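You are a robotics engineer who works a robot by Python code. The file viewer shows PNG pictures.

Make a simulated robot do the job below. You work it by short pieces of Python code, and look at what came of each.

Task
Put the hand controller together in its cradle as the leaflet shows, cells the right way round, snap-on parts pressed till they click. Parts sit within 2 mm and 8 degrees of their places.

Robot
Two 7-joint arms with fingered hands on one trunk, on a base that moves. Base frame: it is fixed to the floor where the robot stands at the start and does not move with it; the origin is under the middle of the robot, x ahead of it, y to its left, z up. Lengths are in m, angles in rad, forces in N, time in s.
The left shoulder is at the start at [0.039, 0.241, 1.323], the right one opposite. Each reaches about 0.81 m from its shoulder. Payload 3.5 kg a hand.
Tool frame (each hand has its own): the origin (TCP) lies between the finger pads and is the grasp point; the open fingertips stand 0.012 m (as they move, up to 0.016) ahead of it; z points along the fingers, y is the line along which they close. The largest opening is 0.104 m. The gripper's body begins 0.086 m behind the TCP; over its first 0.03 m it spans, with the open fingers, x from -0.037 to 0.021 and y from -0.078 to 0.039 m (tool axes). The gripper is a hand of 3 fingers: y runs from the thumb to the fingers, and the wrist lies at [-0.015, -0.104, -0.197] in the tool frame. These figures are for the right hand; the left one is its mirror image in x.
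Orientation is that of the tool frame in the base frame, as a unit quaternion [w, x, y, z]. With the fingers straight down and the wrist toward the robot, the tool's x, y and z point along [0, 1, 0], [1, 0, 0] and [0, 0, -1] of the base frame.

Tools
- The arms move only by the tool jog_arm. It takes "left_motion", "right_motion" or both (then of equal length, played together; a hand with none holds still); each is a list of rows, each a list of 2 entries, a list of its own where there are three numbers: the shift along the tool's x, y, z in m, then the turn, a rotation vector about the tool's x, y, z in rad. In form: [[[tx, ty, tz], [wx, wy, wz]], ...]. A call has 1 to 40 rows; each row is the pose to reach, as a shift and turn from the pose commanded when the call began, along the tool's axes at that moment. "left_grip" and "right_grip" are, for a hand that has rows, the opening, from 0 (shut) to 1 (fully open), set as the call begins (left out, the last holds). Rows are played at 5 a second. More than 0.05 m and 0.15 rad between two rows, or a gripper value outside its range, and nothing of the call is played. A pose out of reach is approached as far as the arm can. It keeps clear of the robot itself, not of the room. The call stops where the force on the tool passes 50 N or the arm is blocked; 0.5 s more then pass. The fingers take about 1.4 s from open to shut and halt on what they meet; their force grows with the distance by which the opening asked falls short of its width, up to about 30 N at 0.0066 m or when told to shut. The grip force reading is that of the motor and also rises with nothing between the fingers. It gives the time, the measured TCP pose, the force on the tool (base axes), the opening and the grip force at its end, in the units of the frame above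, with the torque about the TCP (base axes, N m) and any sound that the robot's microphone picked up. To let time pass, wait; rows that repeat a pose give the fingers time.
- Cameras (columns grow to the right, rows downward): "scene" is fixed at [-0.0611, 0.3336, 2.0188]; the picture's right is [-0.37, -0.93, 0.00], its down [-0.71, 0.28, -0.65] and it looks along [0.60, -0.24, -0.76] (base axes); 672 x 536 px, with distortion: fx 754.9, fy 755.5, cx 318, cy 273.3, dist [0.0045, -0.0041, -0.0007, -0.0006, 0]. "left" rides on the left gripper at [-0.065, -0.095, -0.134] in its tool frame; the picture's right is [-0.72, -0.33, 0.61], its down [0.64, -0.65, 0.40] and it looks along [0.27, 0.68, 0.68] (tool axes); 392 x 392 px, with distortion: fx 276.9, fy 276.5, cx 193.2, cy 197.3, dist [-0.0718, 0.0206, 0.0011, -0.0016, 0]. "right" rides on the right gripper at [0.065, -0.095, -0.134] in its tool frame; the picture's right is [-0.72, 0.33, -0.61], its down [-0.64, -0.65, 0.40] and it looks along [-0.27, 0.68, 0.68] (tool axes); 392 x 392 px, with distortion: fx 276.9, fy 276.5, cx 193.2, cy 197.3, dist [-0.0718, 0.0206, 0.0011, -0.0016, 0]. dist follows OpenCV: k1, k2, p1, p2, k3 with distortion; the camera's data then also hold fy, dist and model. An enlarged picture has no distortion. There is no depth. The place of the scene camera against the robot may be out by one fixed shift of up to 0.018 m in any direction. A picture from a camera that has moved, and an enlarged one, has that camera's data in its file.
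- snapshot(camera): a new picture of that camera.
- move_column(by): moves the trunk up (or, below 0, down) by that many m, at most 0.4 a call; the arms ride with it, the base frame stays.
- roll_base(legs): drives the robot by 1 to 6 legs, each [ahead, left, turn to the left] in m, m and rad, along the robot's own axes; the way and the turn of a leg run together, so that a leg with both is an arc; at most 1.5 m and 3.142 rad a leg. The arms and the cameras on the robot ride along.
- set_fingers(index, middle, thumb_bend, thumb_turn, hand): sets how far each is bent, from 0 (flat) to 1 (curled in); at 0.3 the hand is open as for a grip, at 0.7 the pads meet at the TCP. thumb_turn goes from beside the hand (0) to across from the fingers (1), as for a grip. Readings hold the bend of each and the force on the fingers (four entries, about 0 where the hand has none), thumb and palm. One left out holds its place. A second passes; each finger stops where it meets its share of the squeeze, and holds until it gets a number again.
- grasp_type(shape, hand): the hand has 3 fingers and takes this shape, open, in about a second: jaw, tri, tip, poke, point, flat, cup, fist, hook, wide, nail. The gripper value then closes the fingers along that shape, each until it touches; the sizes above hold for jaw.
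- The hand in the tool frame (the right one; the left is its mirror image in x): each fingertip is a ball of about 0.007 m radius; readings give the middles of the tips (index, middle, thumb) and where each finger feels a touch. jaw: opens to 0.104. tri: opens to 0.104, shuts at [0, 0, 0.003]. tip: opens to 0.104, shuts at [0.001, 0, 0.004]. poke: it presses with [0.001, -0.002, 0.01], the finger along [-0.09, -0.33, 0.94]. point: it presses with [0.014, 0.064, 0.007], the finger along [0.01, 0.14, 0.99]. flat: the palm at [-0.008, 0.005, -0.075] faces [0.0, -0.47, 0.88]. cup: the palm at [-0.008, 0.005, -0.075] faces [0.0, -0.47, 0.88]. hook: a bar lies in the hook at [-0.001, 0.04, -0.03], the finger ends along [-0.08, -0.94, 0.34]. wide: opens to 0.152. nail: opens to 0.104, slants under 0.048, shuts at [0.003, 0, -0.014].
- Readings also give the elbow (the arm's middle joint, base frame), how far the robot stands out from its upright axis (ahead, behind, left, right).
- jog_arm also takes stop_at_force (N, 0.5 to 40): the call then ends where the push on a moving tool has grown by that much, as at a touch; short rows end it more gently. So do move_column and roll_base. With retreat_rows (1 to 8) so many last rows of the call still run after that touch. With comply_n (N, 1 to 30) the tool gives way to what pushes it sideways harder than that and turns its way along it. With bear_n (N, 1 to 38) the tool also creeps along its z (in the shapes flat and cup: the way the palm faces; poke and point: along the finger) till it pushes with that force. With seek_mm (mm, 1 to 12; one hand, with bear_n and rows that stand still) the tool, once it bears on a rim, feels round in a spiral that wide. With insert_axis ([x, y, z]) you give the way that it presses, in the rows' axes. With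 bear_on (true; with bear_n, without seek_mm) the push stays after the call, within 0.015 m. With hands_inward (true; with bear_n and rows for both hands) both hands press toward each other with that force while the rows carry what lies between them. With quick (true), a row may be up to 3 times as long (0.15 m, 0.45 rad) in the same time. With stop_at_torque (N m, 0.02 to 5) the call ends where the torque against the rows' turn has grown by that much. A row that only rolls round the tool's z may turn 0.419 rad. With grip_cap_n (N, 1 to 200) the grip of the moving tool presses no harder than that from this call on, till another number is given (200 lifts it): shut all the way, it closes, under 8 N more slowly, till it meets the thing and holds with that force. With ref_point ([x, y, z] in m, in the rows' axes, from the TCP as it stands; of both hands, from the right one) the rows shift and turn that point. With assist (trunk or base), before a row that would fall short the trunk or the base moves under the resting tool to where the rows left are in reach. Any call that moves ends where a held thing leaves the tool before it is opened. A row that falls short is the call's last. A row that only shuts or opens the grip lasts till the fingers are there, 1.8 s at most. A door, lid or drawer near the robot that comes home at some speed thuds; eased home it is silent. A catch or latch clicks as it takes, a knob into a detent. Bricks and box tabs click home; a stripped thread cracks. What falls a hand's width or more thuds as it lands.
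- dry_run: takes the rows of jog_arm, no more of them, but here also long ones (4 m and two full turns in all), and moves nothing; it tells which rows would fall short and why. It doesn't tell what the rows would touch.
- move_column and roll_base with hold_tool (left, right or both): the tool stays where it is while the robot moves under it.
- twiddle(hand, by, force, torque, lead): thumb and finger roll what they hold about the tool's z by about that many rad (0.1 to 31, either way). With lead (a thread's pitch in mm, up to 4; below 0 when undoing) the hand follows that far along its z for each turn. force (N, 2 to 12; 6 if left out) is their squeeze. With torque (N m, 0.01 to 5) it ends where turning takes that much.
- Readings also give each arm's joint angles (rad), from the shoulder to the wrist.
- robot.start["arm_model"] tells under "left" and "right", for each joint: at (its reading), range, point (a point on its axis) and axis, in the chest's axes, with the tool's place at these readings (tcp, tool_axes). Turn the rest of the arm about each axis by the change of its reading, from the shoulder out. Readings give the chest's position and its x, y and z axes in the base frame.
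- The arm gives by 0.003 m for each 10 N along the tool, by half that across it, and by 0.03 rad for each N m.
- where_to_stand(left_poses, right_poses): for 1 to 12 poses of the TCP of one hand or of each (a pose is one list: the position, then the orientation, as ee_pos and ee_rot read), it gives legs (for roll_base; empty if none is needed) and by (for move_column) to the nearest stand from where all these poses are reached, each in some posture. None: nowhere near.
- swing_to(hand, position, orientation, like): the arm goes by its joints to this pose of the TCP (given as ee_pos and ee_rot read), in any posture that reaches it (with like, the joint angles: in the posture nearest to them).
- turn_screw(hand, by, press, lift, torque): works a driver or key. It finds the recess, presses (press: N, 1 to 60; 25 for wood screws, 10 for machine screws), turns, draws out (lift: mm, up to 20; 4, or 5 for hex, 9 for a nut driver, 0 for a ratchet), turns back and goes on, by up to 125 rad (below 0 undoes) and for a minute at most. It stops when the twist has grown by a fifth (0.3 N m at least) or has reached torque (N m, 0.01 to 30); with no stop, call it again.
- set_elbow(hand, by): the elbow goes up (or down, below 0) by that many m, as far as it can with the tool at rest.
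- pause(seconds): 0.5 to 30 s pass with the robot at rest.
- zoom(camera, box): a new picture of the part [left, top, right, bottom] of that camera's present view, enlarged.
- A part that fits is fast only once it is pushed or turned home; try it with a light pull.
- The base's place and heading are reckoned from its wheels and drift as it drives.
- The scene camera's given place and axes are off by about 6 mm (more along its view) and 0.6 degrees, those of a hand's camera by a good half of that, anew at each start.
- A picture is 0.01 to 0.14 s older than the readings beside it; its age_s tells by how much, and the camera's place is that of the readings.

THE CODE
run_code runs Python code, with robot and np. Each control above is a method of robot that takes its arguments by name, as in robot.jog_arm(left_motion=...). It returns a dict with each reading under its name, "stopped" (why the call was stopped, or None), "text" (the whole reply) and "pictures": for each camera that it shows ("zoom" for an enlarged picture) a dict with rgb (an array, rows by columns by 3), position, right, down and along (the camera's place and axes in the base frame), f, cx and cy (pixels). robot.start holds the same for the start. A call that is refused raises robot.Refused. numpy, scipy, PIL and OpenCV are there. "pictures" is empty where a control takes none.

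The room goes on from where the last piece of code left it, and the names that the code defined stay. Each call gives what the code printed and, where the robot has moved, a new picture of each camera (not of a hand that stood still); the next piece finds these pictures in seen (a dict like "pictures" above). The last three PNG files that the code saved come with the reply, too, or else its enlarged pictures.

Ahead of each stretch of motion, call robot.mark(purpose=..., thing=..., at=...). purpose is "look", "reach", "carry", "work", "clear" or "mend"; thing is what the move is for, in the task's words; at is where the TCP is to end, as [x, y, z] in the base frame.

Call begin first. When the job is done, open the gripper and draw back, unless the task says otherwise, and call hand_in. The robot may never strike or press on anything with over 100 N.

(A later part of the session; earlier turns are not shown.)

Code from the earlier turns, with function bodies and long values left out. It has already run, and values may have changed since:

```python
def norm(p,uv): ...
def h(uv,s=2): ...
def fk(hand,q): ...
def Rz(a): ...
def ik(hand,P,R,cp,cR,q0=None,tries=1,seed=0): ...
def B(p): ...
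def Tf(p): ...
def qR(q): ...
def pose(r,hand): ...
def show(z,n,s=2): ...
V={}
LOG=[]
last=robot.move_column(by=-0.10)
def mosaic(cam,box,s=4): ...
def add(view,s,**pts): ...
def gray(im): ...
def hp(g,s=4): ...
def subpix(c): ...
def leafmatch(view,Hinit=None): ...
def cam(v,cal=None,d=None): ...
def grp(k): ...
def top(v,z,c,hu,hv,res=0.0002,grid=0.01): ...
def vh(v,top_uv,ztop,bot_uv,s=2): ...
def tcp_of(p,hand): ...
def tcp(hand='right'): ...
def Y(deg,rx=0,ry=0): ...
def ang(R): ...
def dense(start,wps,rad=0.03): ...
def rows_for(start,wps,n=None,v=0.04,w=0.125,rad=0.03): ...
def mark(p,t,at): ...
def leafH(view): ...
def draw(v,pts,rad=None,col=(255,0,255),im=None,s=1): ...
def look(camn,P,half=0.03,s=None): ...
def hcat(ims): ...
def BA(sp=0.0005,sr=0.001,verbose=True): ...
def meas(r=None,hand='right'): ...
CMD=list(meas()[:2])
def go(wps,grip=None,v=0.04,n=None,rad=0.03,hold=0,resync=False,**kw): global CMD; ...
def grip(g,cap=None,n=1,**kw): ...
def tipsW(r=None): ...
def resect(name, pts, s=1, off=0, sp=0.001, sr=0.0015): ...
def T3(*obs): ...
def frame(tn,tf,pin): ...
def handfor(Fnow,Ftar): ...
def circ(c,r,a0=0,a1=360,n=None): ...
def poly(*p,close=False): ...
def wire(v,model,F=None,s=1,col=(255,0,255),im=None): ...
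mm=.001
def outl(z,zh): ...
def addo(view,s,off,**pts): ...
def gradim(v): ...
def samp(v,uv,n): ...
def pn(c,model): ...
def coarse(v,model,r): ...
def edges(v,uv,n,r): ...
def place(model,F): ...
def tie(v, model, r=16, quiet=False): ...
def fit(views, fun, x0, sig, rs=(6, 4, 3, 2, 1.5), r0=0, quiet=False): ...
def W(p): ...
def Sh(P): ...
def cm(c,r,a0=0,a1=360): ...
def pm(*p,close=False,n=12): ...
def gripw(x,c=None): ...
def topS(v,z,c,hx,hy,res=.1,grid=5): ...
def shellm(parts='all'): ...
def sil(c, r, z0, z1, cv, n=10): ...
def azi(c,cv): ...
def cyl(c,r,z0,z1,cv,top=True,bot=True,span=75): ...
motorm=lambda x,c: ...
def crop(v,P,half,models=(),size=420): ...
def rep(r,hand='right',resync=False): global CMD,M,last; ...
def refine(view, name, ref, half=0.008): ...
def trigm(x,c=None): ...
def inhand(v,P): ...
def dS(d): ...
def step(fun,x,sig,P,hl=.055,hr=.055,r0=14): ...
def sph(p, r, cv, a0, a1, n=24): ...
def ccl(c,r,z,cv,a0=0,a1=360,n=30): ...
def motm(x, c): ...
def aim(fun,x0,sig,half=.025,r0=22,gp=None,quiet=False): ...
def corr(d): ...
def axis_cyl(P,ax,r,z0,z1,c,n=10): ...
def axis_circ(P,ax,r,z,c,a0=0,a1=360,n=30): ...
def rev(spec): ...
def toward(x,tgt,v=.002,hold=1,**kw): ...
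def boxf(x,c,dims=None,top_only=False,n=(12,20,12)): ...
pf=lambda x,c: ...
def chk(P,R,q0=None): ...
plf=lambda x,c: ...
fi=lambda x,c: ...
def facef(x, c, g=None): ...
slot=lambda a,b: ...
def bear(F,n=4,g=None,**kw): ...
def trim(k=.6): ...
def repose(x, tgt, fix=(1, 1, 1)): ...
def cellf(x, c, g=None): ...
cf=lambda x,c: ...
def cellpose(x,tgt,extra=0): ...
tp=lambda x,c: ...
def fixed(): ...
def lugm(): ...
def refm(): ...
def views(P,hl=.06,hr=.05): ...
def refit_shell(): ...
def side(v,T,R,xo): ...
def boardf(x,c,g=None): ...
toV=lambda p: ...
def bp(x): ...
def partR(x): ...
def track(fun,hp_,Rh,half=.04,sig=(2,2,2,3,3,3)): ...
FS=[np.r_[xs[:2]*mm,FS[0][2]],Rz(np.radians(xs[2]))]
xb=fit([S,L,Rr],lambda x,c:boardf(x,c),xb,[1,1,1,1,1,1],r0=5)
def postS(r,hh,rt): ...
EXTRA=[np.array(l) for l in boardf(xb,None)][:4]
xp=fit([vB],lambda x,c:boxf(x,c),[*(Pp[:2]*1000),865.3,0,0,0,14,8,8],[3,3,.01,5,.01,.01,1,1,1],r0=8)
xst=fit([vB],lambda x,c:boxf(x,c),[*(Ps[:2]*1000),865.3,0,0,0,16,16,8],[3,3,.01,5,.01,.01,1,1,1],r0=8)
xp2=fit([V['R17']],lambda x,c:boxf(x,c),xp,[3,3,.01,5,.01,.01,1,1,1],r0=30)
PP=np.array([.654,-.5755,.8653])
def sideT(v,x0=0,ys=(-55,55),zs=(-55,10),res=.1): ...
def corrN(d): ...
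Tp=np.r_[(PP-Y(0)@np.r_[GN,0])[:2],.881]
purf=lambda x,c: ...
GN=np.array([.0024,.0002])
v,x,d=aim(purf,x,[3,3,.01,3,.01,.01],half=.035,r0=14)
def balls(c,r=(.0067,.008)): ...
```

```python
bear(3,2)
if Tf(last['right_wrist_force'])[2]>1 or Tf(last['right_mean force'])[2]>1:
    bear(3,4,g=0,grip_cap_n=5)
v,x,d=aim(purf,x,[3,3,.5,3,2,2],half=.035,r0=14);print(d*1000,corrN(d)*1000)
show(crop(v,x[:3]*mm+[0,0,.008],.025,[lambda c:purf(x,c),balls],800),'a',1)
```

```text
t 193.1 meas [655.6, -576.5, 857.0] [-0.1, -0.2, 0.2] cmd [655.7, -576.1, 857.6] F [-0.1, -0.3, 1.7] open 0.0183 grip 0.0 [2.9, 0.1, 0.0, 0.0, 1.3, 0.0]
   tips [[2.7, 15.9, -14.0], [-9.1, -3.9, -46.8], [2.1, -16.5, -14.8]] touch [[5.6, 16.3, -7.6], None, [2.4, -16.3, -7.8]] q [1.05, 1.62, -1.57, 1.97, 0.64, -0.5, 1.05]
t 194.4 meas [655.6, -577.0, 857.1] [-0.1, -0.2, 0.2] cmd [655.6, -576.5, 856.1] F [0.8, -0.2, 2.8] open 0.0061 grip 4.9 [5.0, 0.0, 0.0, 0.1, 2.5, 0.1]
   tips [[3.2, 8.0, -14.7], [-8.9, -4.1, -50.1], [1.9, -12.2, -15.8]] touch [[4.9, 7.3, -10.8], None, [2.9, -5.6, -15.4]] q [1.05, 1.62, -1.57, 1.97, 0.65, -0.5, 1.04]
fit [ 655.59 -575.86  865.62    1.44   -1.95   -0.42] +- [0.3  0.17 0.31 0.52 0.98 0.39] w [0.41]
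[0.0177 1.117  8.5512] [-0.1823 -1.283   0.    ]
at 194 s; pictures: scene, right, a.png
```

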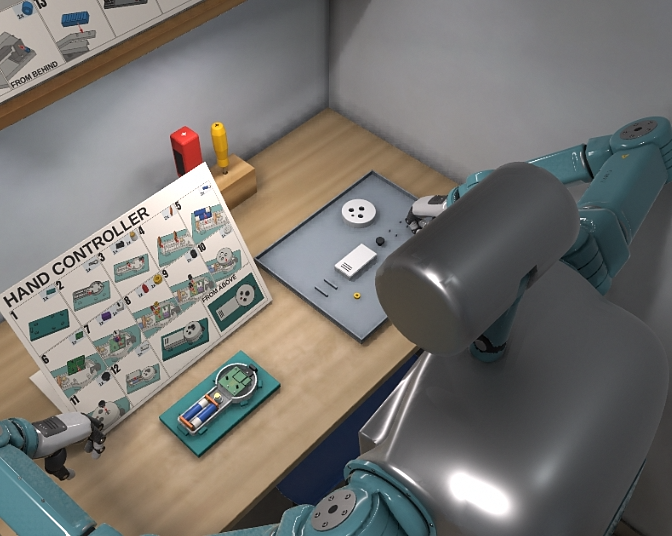

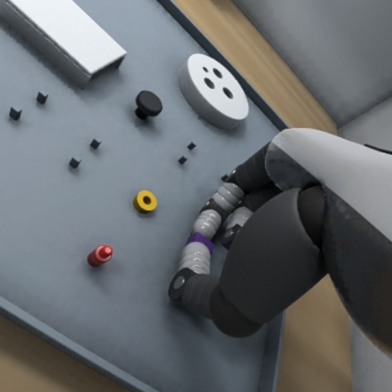

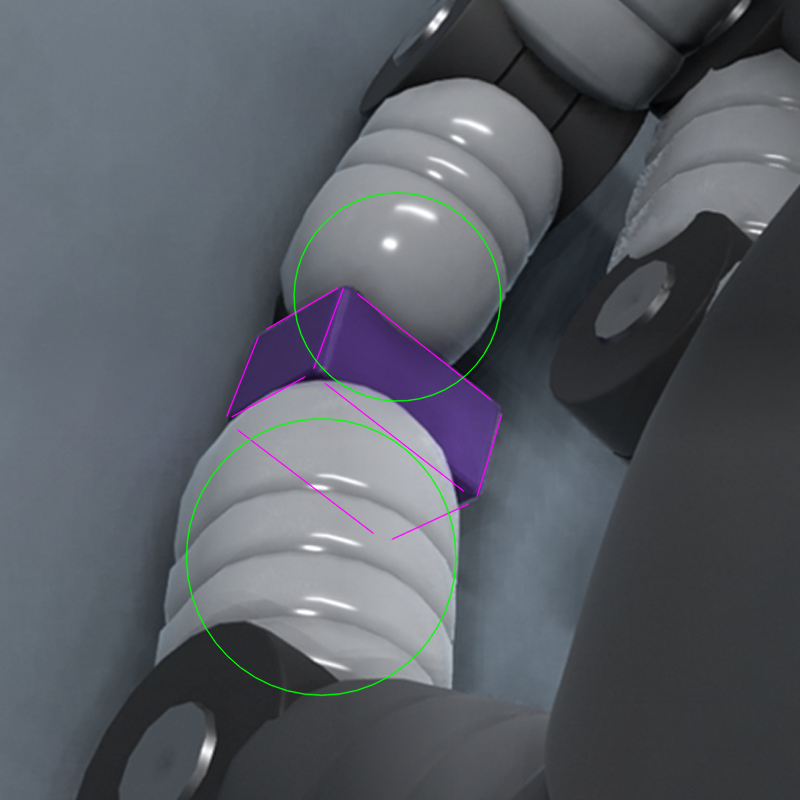

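```python
TP=(9.8,-15.4,16.65)
off=np.array([-.0015,.0005,.0078])  # block bottom middle from TCP, table axes
Tq=W(TP)+[0,0,.013]-off
mark('carry','purple block',W(TP)-off)
CMD[0]=M[0].copy()
go([(CMD[0]+[0,0,.024],Y(0))],v=.008,rad=.002)
if last['right_opening']>.003 and max(last['right_finger forces'])>1:
    go([(np.array([.657,-.55,.925]),Y(0)),(Tq+[0,-.03,.03],Y(.3)),(Tq+[0,0,.012],Y(.4)),(Tq,Y(.4))],v=.04,rad=.02,hold=1)
    x0=np.r_[(M[0]+off)*1000,.5,0,0]
    L,Rr,x=step(purf,x0,[2,2,2,3,4,4],W(TP)+[0,0,.01])
    P=x[:3]*mm
    show(hcat([crop(v,P,.03,[lambda c:purf(x,c),refm()],700) for v in (L,Rr)]),'a',1)
```

```text
t 196.0 meas [654.6, -576.9, 880.6] [-0.1, -0.2, 0.2] cmd [655.6, -577.0, 881.1] F [-0.2, 0.4, 0.2] open 0.0049 grip 4.8 [3.1, 0.0, 0.0, 0.0, 3.1, 0.0]
   tips [[4.1, 7.3, -14.0], [-8.7, -3.1, -56.3], [3.3, -12.3, -15.6]] touch [[2.8, 1.9, -13.9], None, [2.5, -5.2, -15.5]] q [1.07, 1.66, -1.52, 2.02, 0.75, -0.54, 0.96]
t 199.6 meas [660.7, -76.6, 898.0] [0.3, -0.1, 0.1] cmd [660.7, -78.6, 895.4] F [0.5, 0.4, -0.2] open 0.0048 grip 4.9 [3.0, 0.0, 0.0, 0.0, 3.0, 0.0]
   tips [[4.1, 7.3, -14.0], [-8.7, -3.1, -56.3], [3.3, -12.3, -15.6]] touch [[3.5, 2.0, -14.0], None, [3.3, -4.4, -14.5]] q [1.2, 0.15, -1.52, 1.8, 0.45, -1.72, 1.63]
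tie right [ 8. -4.] q 0.39 d [ 0.7 -0.  -0.3  0.2  0.2 -2.4] rms 0.50
fit [658.4  -74.39 906.38   3.38  -3.38  -1.42] +- [0.07 0.05 0.06 0.43 0.61 0.32] w [0.68, 0.42]
  in shell [  6.12 -16.18  32.78]
at 200 s; pictures: scene, right, a.png
```

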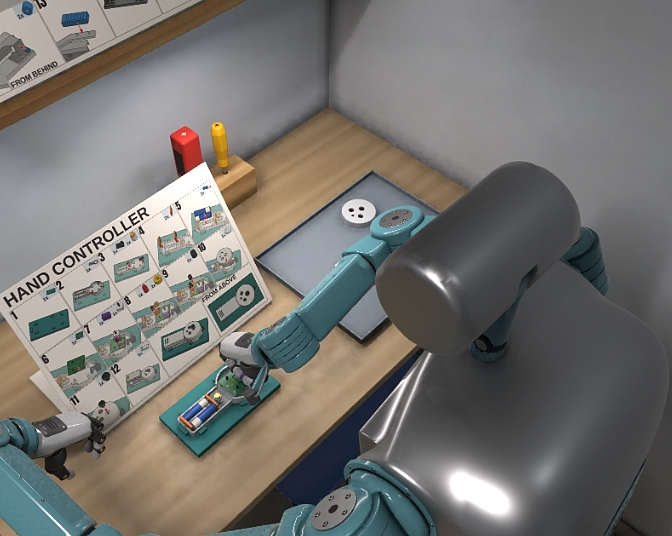

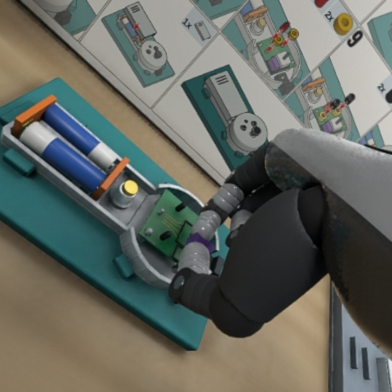

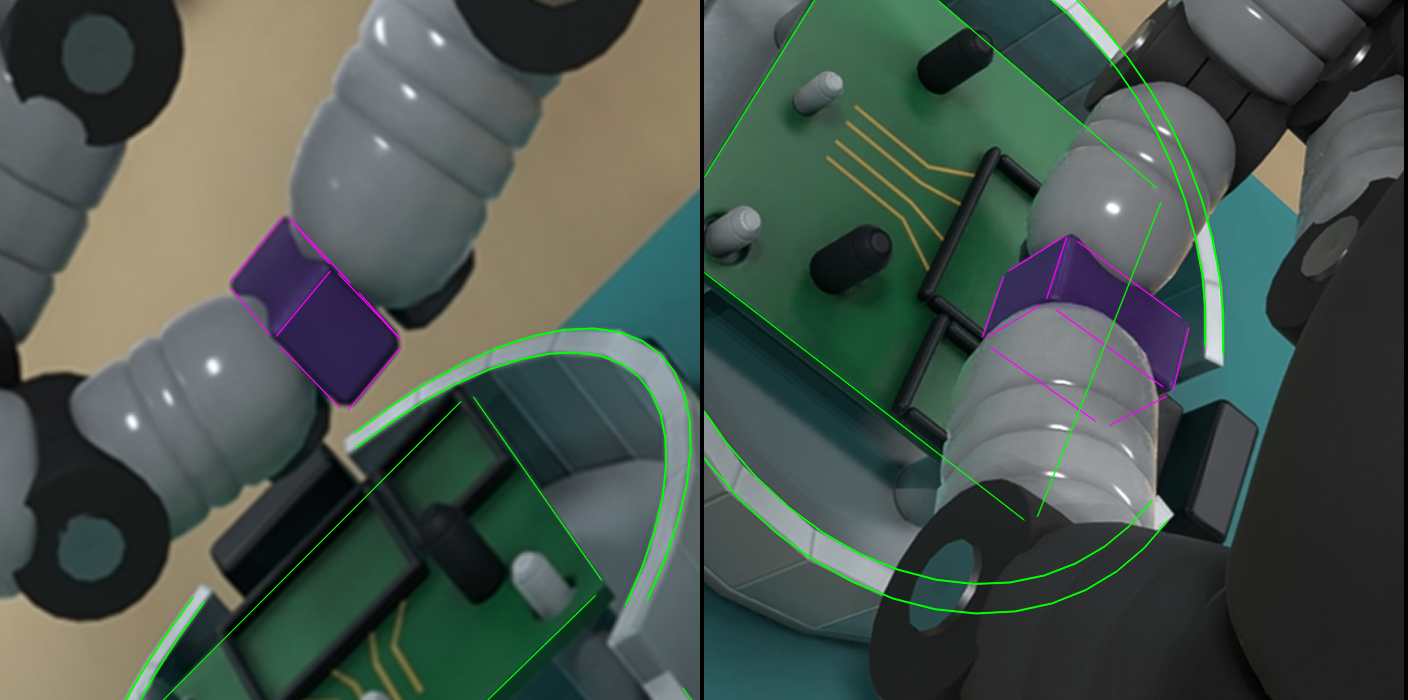

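```python
tgt=(9.8,-15.4,20.3)
Pn,Rn=repose(x,tgt,fix=(.85,.8,.8))
go([(np.r_[Pn[:2],Pn[2]+.005],Rn),(Pn,Rn)],v=.004,rad=.002,hold=1)
x0=np.r_[W(tgt)*1000,.5,0,0]
L,Rr,x=step(purf,x0,[2,2,2,3,4,4],W(TP)+[0,0,.005],r0=10)
P=x[:3]*mm
rails=place(pm((1.7,-10.7,18.2),(17.9,-10.7,18.2),(17.9,-20.4,18.2),(1.7,-20.4,18.2),close=True)+pm((-.8,8.9,18.2),(17.4,8.9,18.2),(17.4,-9.3,18.2),(-.8,-9.3,18.2),close=True),FS)
show(hcat([crop(v,P,.022,[lambda c:purf(x,c),rails],700) for v in (L,Rr)]),'a',1)
```

```text
t 201.2 meas [661.5, -81.7, 884.4] [-1.8, -2.7, 1.3] cmd [661.8, -82.1, 883.0] F [0.1, -0.4, 1.6] open 0.0044 grip 4.8 [3.9, 0.0, 0.0, 0.1, 4.8, 0.1]
   tips [[4.1, 7.3, -14.0], [-8.7, -3.1, -56.3], [3.2, -11.1, -15.4]] touch [[2.8, 1.6, -13.4], None, [1.9, -4.9, -13.2]] q [1.17, 0.16, -1.55, 1.81, 0.37, -1.71, 1.69]
tie right [9. 0.] q 0.40 d [ 0.6  0.8  0.2  0.7  1.5 -2.2] rms 0.55
fit [659.11 -78.49 893.22   1.25   1.55   0.53] +- [0.08 0.06 0.06 0.45 0.72 0.32] w [0.52, 0.42]
  in shell [ 10.22 -15.5   19.62]
at 201 s; pictures: scene, right, a.png
```

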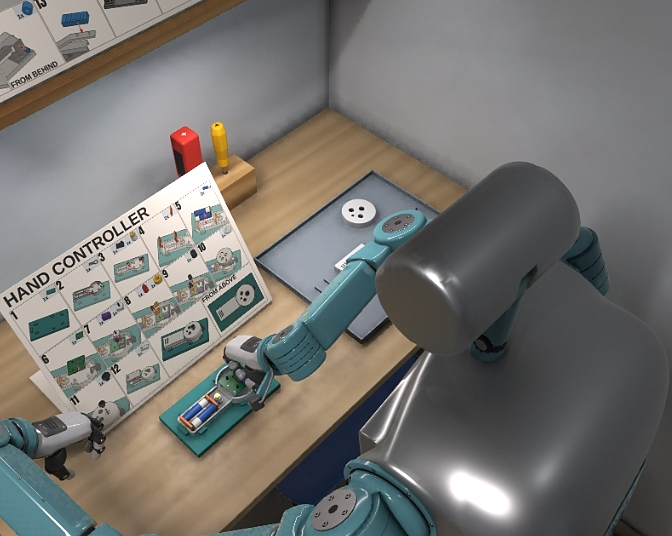

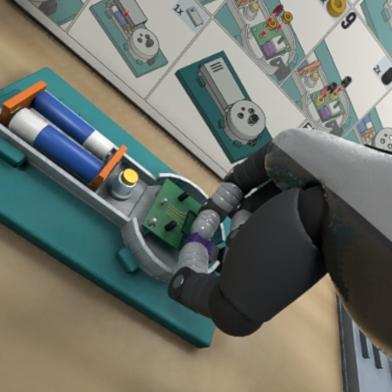

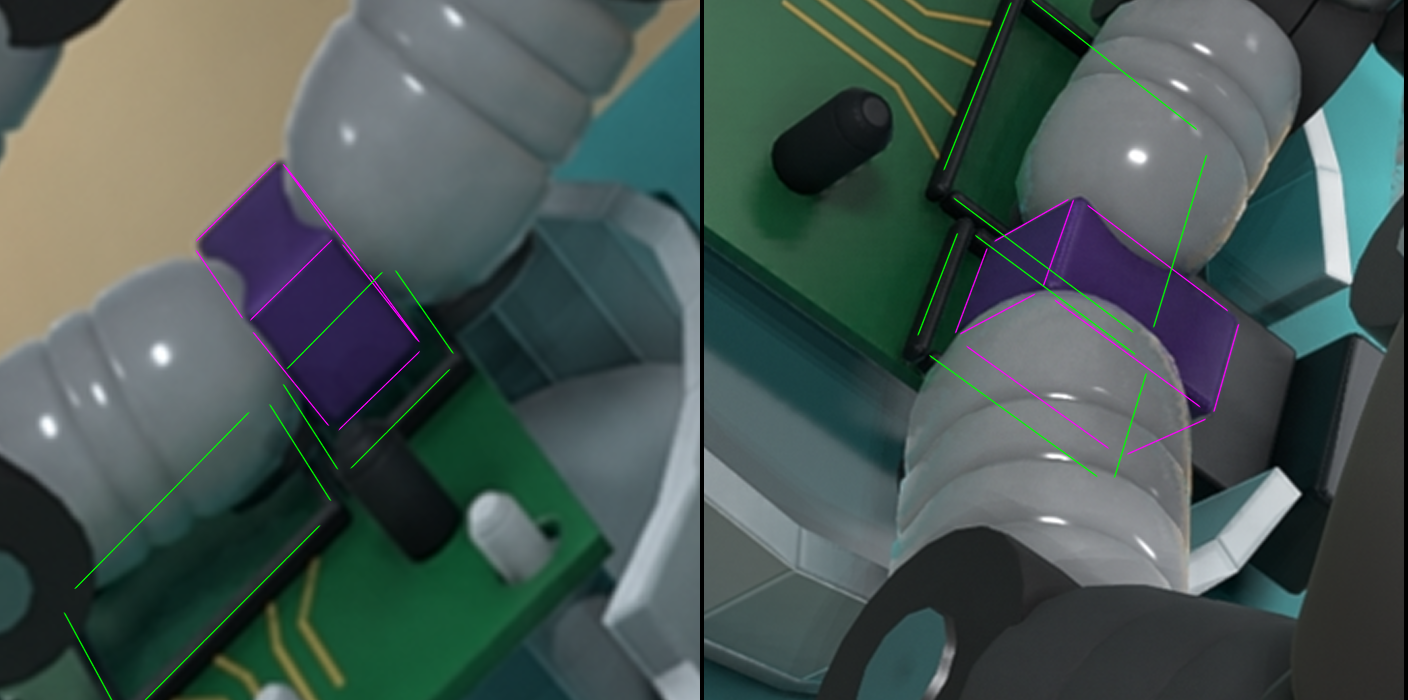

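```python
mark('clear','purple block',CMD[0]+[0,0,.03])
go([(CMD[0]+[0,.0002,.0004],CMD[1])],grip=.13,n=1,hold=2)
go([(CMD[0]+[0,0,.012],CMD[1]),(CMD[0]+[0,-.01,.035],Y(0))],v=.012,rad=.005)
L,Rr,x=step(purf,np.r_[W(TP)*1000,.5,0,0],[2,2,2,3,4,4],W(TP)+[0,0,.005],r0=8)
P=x[:3]*mm
S=look('scene',P,.03,6);S['d']=np.zeros(6);tie(S,refm(),6)
show(hcat([crop(v,P,.022,[lambda c:purf(x,c),rails],600) for v in (L,Rr,S)]),'a',1)
```

```text
t 202.8 meas [661.5, -81.6, 884.3] [-1.8, -2.7, 1.3] cmd [661.8, -81.9, 883.4] F [-0.0, 0.0, 0.2] open 0.0131 grip 0.1 [0.0, 0.0, 0.1, 0.1, 0.0, 0.0]
   tips [[3.3, 14.1, -13.6], [-9.2, -3.2, -47.2], [2.7, -15.4, -15.2]] touch [] q [1.17, 0.16, -1.55, 1.81, 0.37, -1.71, 1.69]
t 204.4 meas [660.9, -92.2, 920.6] [-0.1, -0.0, 0.2] cmd [661.8, -91.9, 918.4] F [-0.4, 0.4, -0.5] open 0.0131 grip 0.0 [0.0, 0.0, 0.1, 0.1, 0.0, 0.1]
   tips [[3.3, 14.1, -13.6], [-9.4, -4.0, -46.2], [2.7, -15.4, -15.2]] touch [] q [1.23, 0.2, -1.49, 1.88, 0.5, -1.76, 1.63]
tie right [ 7. -1.] q 0.55 d [ 1.2 -0.2 -0.3  0.4  1.  -1.5] rms 0.68
fit [658.98 -78.21 892.62  -0.91   0.03   0.2 ] +- [0.07 0.05 0.07 0.4  0.55 0.38] w [0.56, 0.57]
  in shell [  9.94 -15.63  19.02]
tie scene [1. 0.] q 0.67 d [ 0.3  0.  -0.4 -0.1  0.   0.1] rms 0.49
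at 204 s; pictures: scene, right, a.png
```

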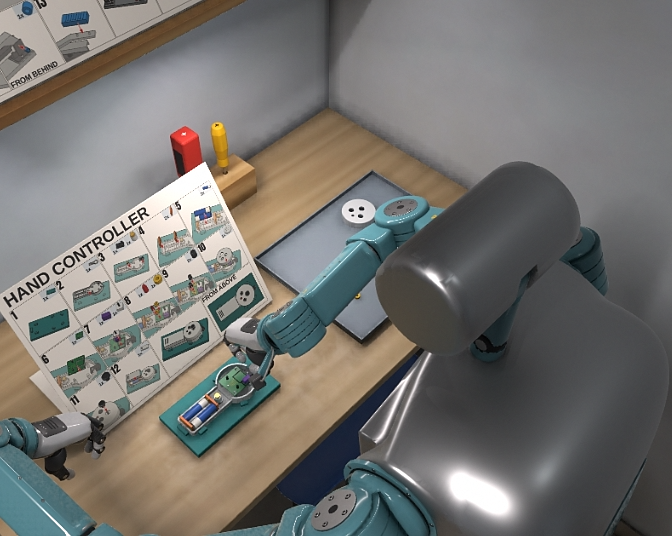

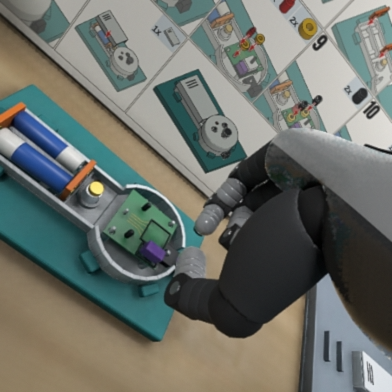

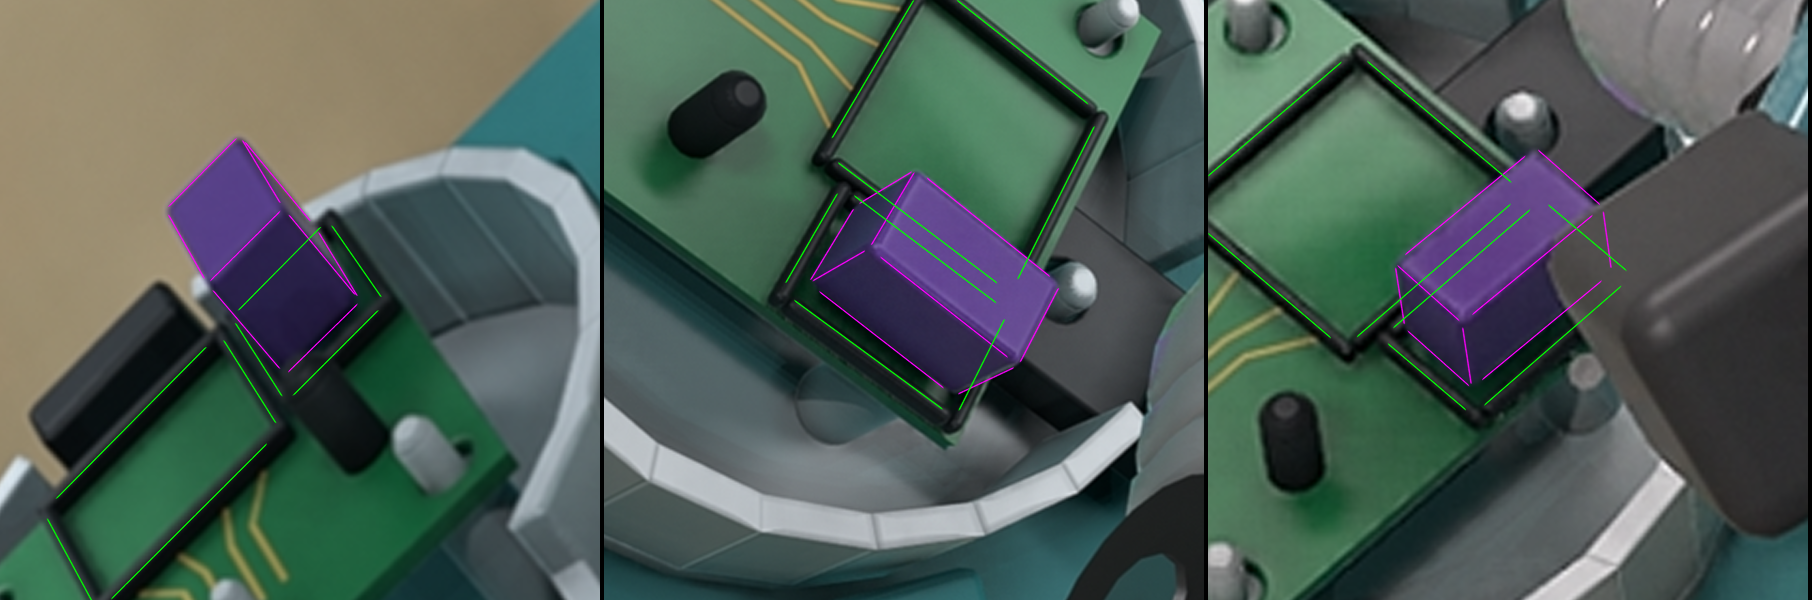

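```python
def bright(im,g=.5): return (255*(im/255.)**g).astype(np.uint8)
Rr2=look('right',P,.02,6);Rr2['d']=Rr['d']
show(hcat([bright(crop(v,P+[0,0,.002],.014,[],800)) for v in (L,Rr2)]),'a',1)
show(hcat([bright(crop(V['B'],xp[:3]*mm+[0,0,.004],.013,[],600)),bright(crop(V['R17'],xp2[:3]*mm+[0,0,.004],.013,[],600)),bright(crop(V['R21'],np.array([.6565,-.575,.869]),.013,[],600))]),'b',1)
show(bright(crop(V['B'],xst[:3]*mm+[0,0,.008],.018,[],700)),'c',1)
```

```text
at 204 s; pictures: a.png, b.png, c.png
```

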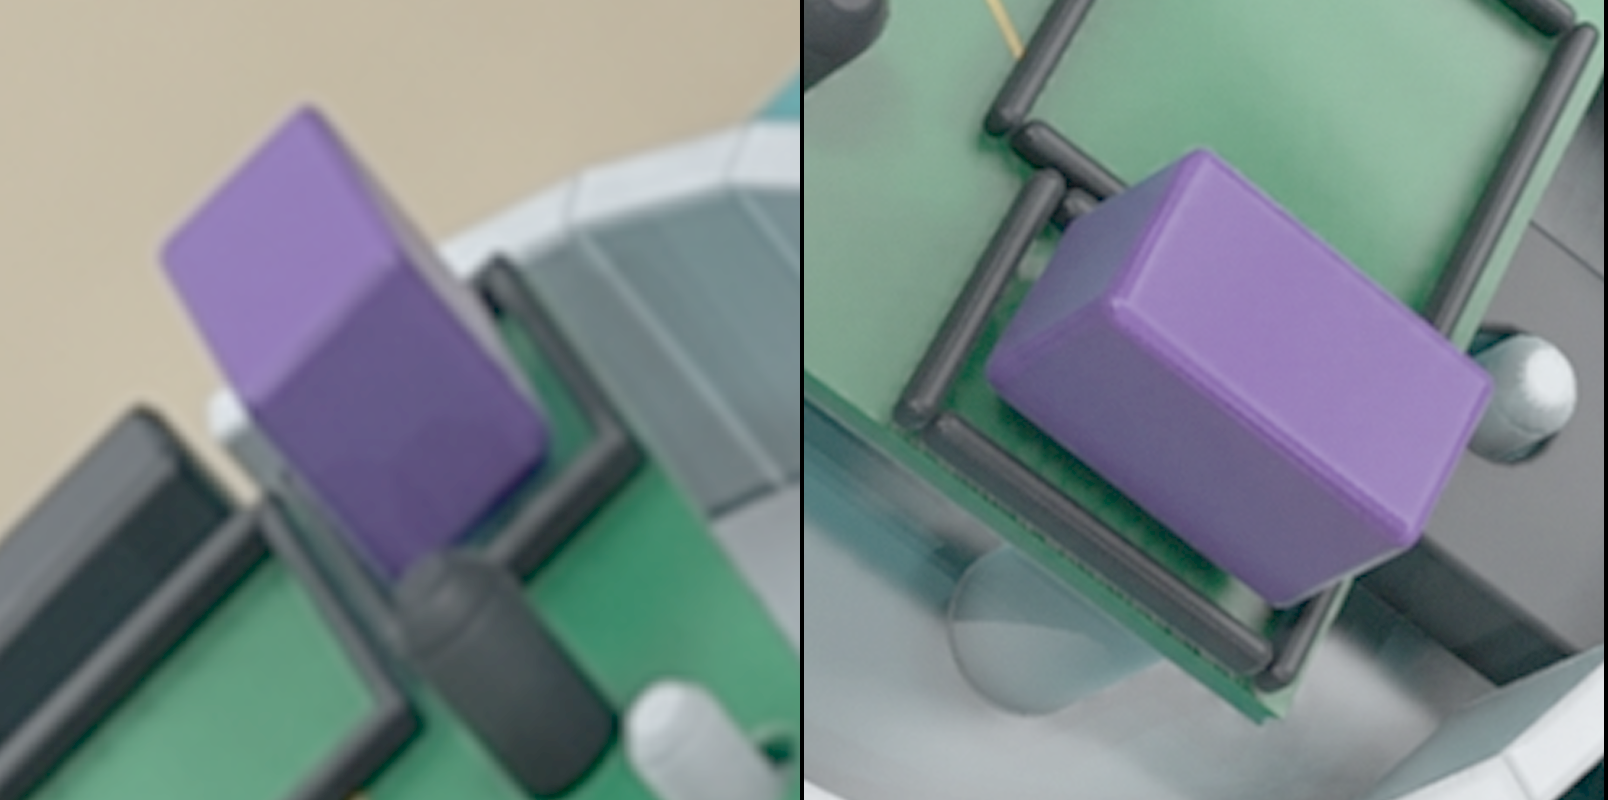

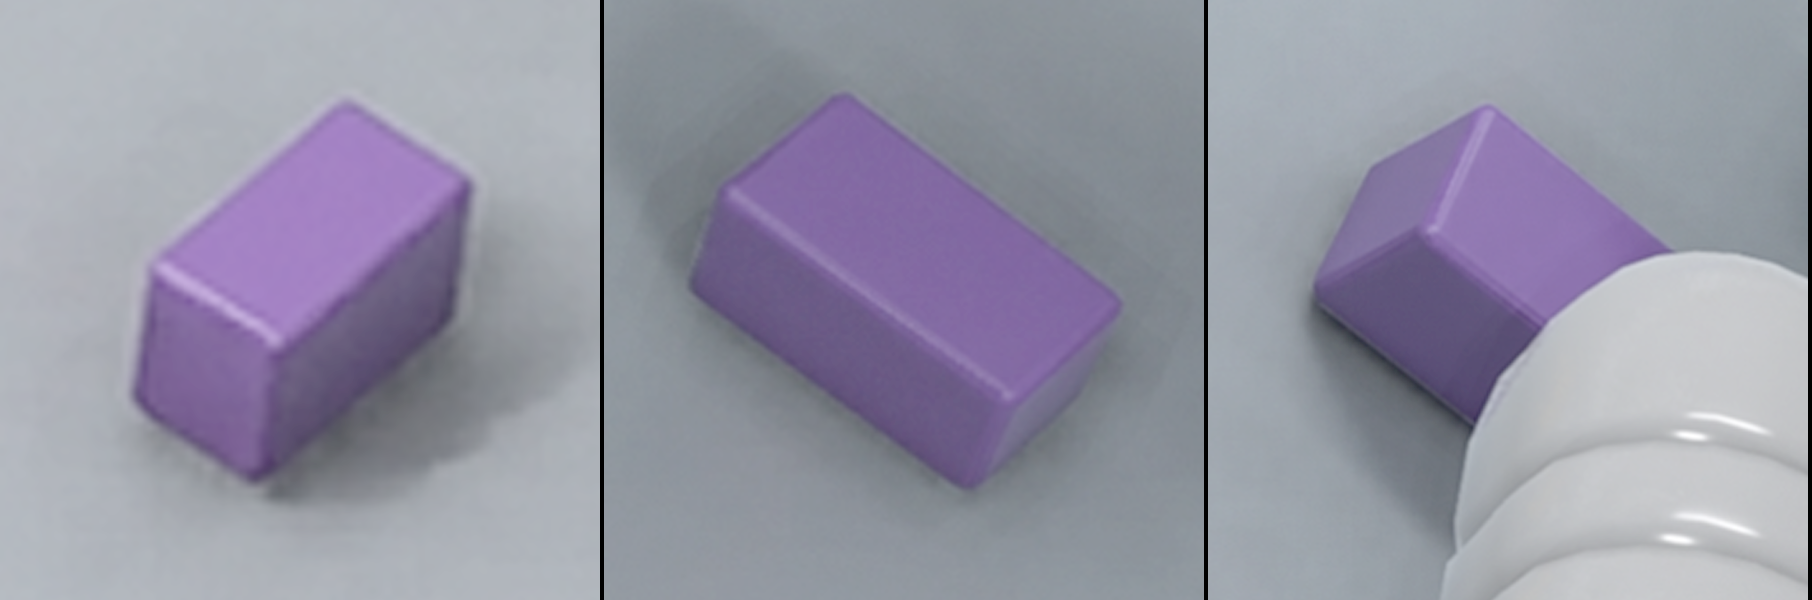

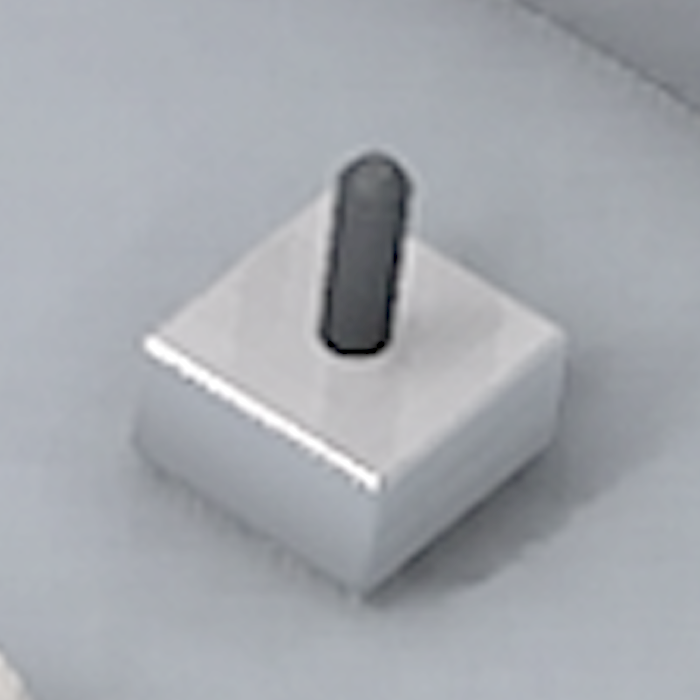

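```python
EX0=EXTRA;EXTRA=[]
L['d']=np.array([.9,1.1,.1,-.9,1.4,-.9])*mm;tie(L,refm(),6)
T,R=tcp_of(Rr,'right');Rr['d']=np.r_[M[0]-T,0,0,0];tie(Rr,refm(),14)
S=look('scene',W((-10,0,17)),.06,6);S['d']=np.zeros(6);tie(S,refm(),6)
xb2=fit([S,L,Rr],lambda x,c:boardf(x,c),xb,[1,1,1,1,1,1],r0=4);print(Sh(xb2[:3]*mm),Sh(xb[:3]*mm))
x=fit([S,L,Rr],purf,x,[2,2,2,3,4,4],r0=4);print(Sh(x[:3]*mm))
x9=fit([S,L,Rr],lambda x,c:boxf(x,c),np.r_[x,13.8,7.3,8.9],[2,2,2,3,4,4,1,1,2],r0=4);print(Sh(x9[:3]*mm))
EXTRA=EX0
Rr2['d']=Rr['d']
show(hcat([bright(topS(v,19.0,(9,-12),13,13,res=.035),.6) for v in (Rr,L)]),'a',1)
show(hcat([bright(topS(v,19.0,(9,-12),13,13,res=.035),.6) for v in (V['R20'],V['L20'])]),'b',1)
```

```text
tie left [1. 0.] q 0.64 d [ 0.7  1.2 -0.1 -1.2  1.6 -0.2] rms 0.48
tie right [ 6. -1.] q 0.49 d [ 1.2 -0.4 -0.4  1.   1.  -1.7] rms 0.50
tie scene [0. 0.] q 0.85 d [-0.1  0.1  0.3 -0.   0.  -0. ] rms 0.40
fit [674.1  -65.72 890.26   0.48   0.04  -0.04] +- [0.03 0.03 0.04 0.06 0.11 0.11] w [0.52, 0.57, 0.52]
[-2.4221 -0.4023 16.6562] [-2.7163 -0.164  16.6554]
fit [658.89 -78.24 892.69  -0.86   0.07   0.69] +- [0.07 0.05 0.07 0.38 0.53 0.36] w [0.57, 0.53, 0.57]
[  9.9721 -15.7133  19.0922]
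fit [658.81 -78.21 892.96  -0.94  -0.49   0.63  13.66   7.36   8.6 ] +- [0.07 0.05 0.09 0.38 0.58 0.37 0.06 0.07 0.1 ] w [0.61, 0.63, 0.59]
[  9.9444 -15.7964  19.3561]
at 204 s; pictures: a.png, b.png
```

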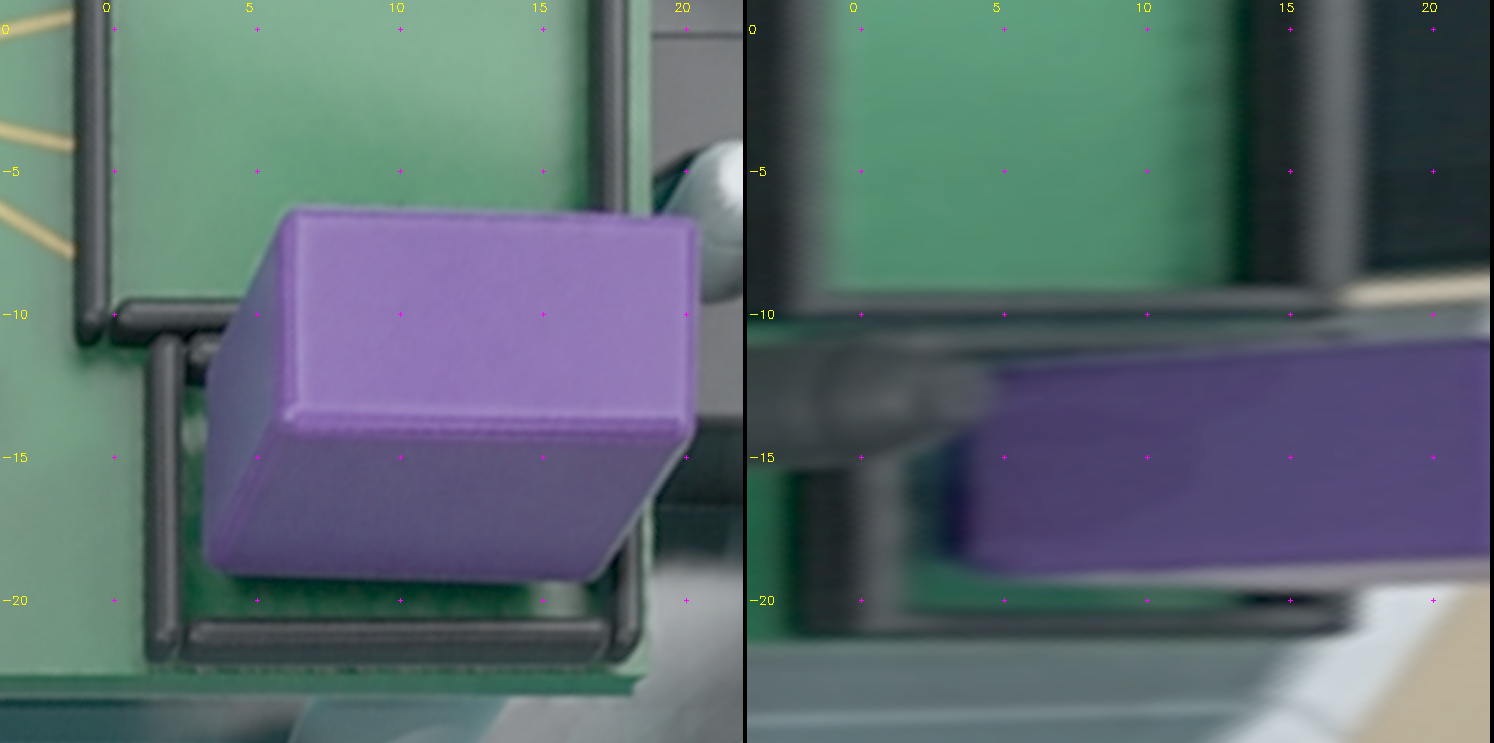

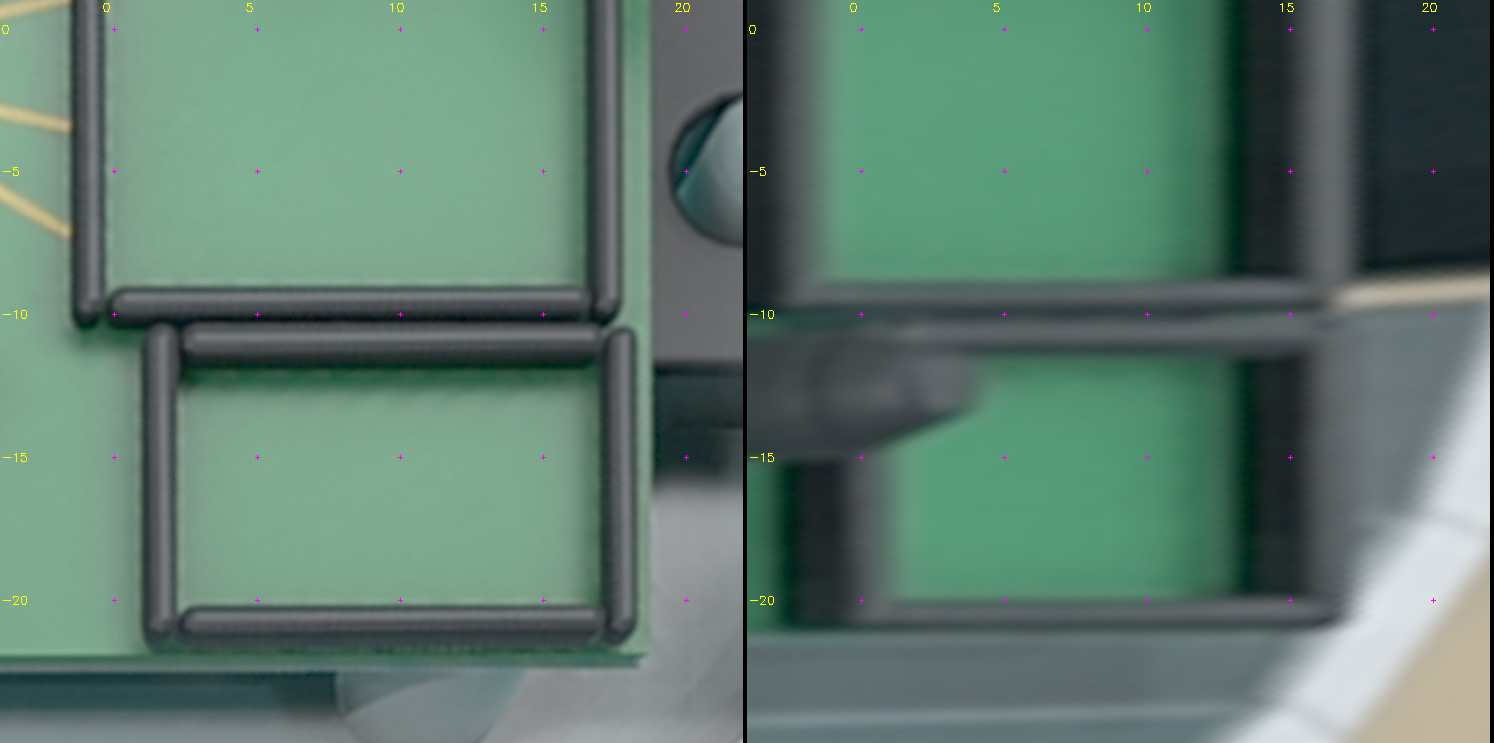

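```python
ti=np.array(last['right_fingertips'][0])
topP=x[:3]*mm+[0,0,.0089]
Tt=topP-Y(0)@(ti+[0,0,.0064])
mark('work','purple block',Tt-[0,0,.0024])
trim(.6)
go([(Tt+[0,0,.012],Y(0)),(Tt+[0,0,.002],Y(0))],v=.01,rad=.005)
print(Sh(tipsW()[0]))
bear(3,5)
print(Sh(tipsW()[0]))
L,Rr,x=step(purf,x,[2,2,2,3,4,4],W(TP)+[0,0,.005],r0=12)
P=x[:3]*mm
show(hcat([bright(crop(v,P,.02,[lambda c:purf(x,c),rails],700),.7) for v in (L,Rr)]),'a',1)
```

```text
t 205.9 meas [643.6, -81.3, 896.2] [-0.2, 0.0, 0.2] cmd [644.8, -81.5, 896.4] F [0.5, -0.4, 0.2] open 0.0131 grip 0.1 [0.0, 0.1, 0.0, 0.0, 0.0, 0.1]
   tips [[3.3, 14.1, -13.6], [-9.4, -4.0, -46.2], [2.7, -15.4, -15.2]] touch [] q [1.18, 0.16, -1.53, 1.86, 0.44, -1.76, 1.67]
[  9.8273 -16.8945  36.1596]
t 207.1 meas [643.7, -82.3, 892.5] [-0.1, -0.0, 0.2] cmd [644.8, -81.5, 896.4] F [-0.0, -0.1, 0.9] open 0.0143 grip 0.0 [1.2, 0.0, 0.0, 0.0, 0.1, 0.0]
   tips [[3.4, 13.6, -14.6], [-9.4, -4.0, -46.2], [2.7, -15.4, -15.2]] touch [[6.0, 15.9, -7.7], None, None] q [1.18, 0.16, -1.54, 1.86, 0.43, -1.75, 1.67]
   >> heard: snap
[ 10.7067 -17.3394  33.5483]
tie right [8. 2.] q 0.47 d [ 0.8  0.3 -0.1 -0.1  0.8 -1.3] rms 0.55
fit [658.82 -78.29 891.1   -1.29  -0.12  -1.3 ] +- [0.08 0.06 0.08 0.54 0.66 0.42] w [0.5, 0.36]
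  in shell [ 10.02 -15.78  17.5 ]
at 207 s; pictures: scene, right, a.png
```

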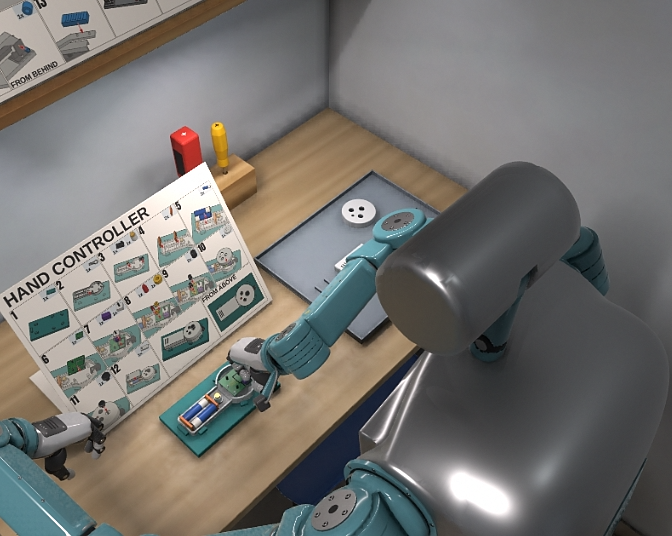

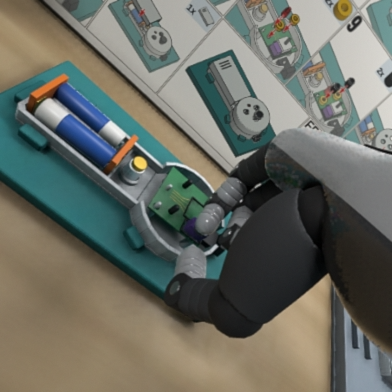

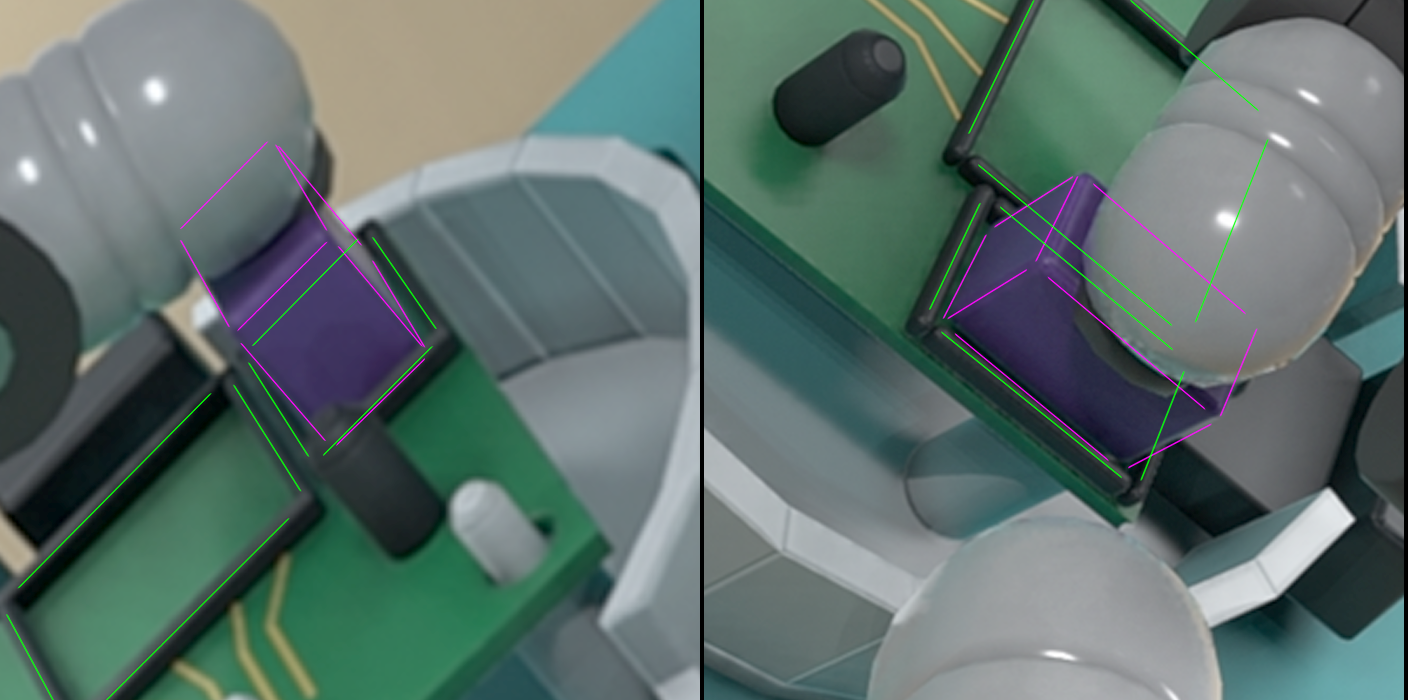

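```python
for r in LOG:
    for l in r['text'].split('\n'):
        if 'heard' in l: print(r['t'],l,np.round(Tf(r['right_ee_pos']),3))
# top of block alone
xt=fit([L,Rr],lambda x,c:boxf(x,c,(13.7,7.36,8.6),top_only=True),np.r_[x[:2],x[2]+.3,x[3:]],[1,1,2,2,1,1],r0=3);print(Sh(xt[:3]*mm))
show(hcat([bright(crop(v,W((-20,-15,14)),.015,[],700),.6) for v in (V['L20'],V['R20'])]),'a',1)
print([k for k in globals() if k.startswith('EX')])
for k in ['L13','R13','R14','R15','S16']:
    print(k,V[k]['cam'],V[k].get('d'))
```

```text
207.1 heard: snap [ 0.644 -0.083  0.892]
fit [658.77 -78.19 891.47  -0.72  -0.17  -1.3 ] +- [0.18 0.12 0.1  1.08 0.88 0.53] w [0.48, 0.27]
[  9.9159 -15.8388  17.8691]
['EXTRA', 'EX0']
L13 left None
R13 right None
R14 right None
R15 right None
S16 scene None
at 207 s; pictures: a.png
```

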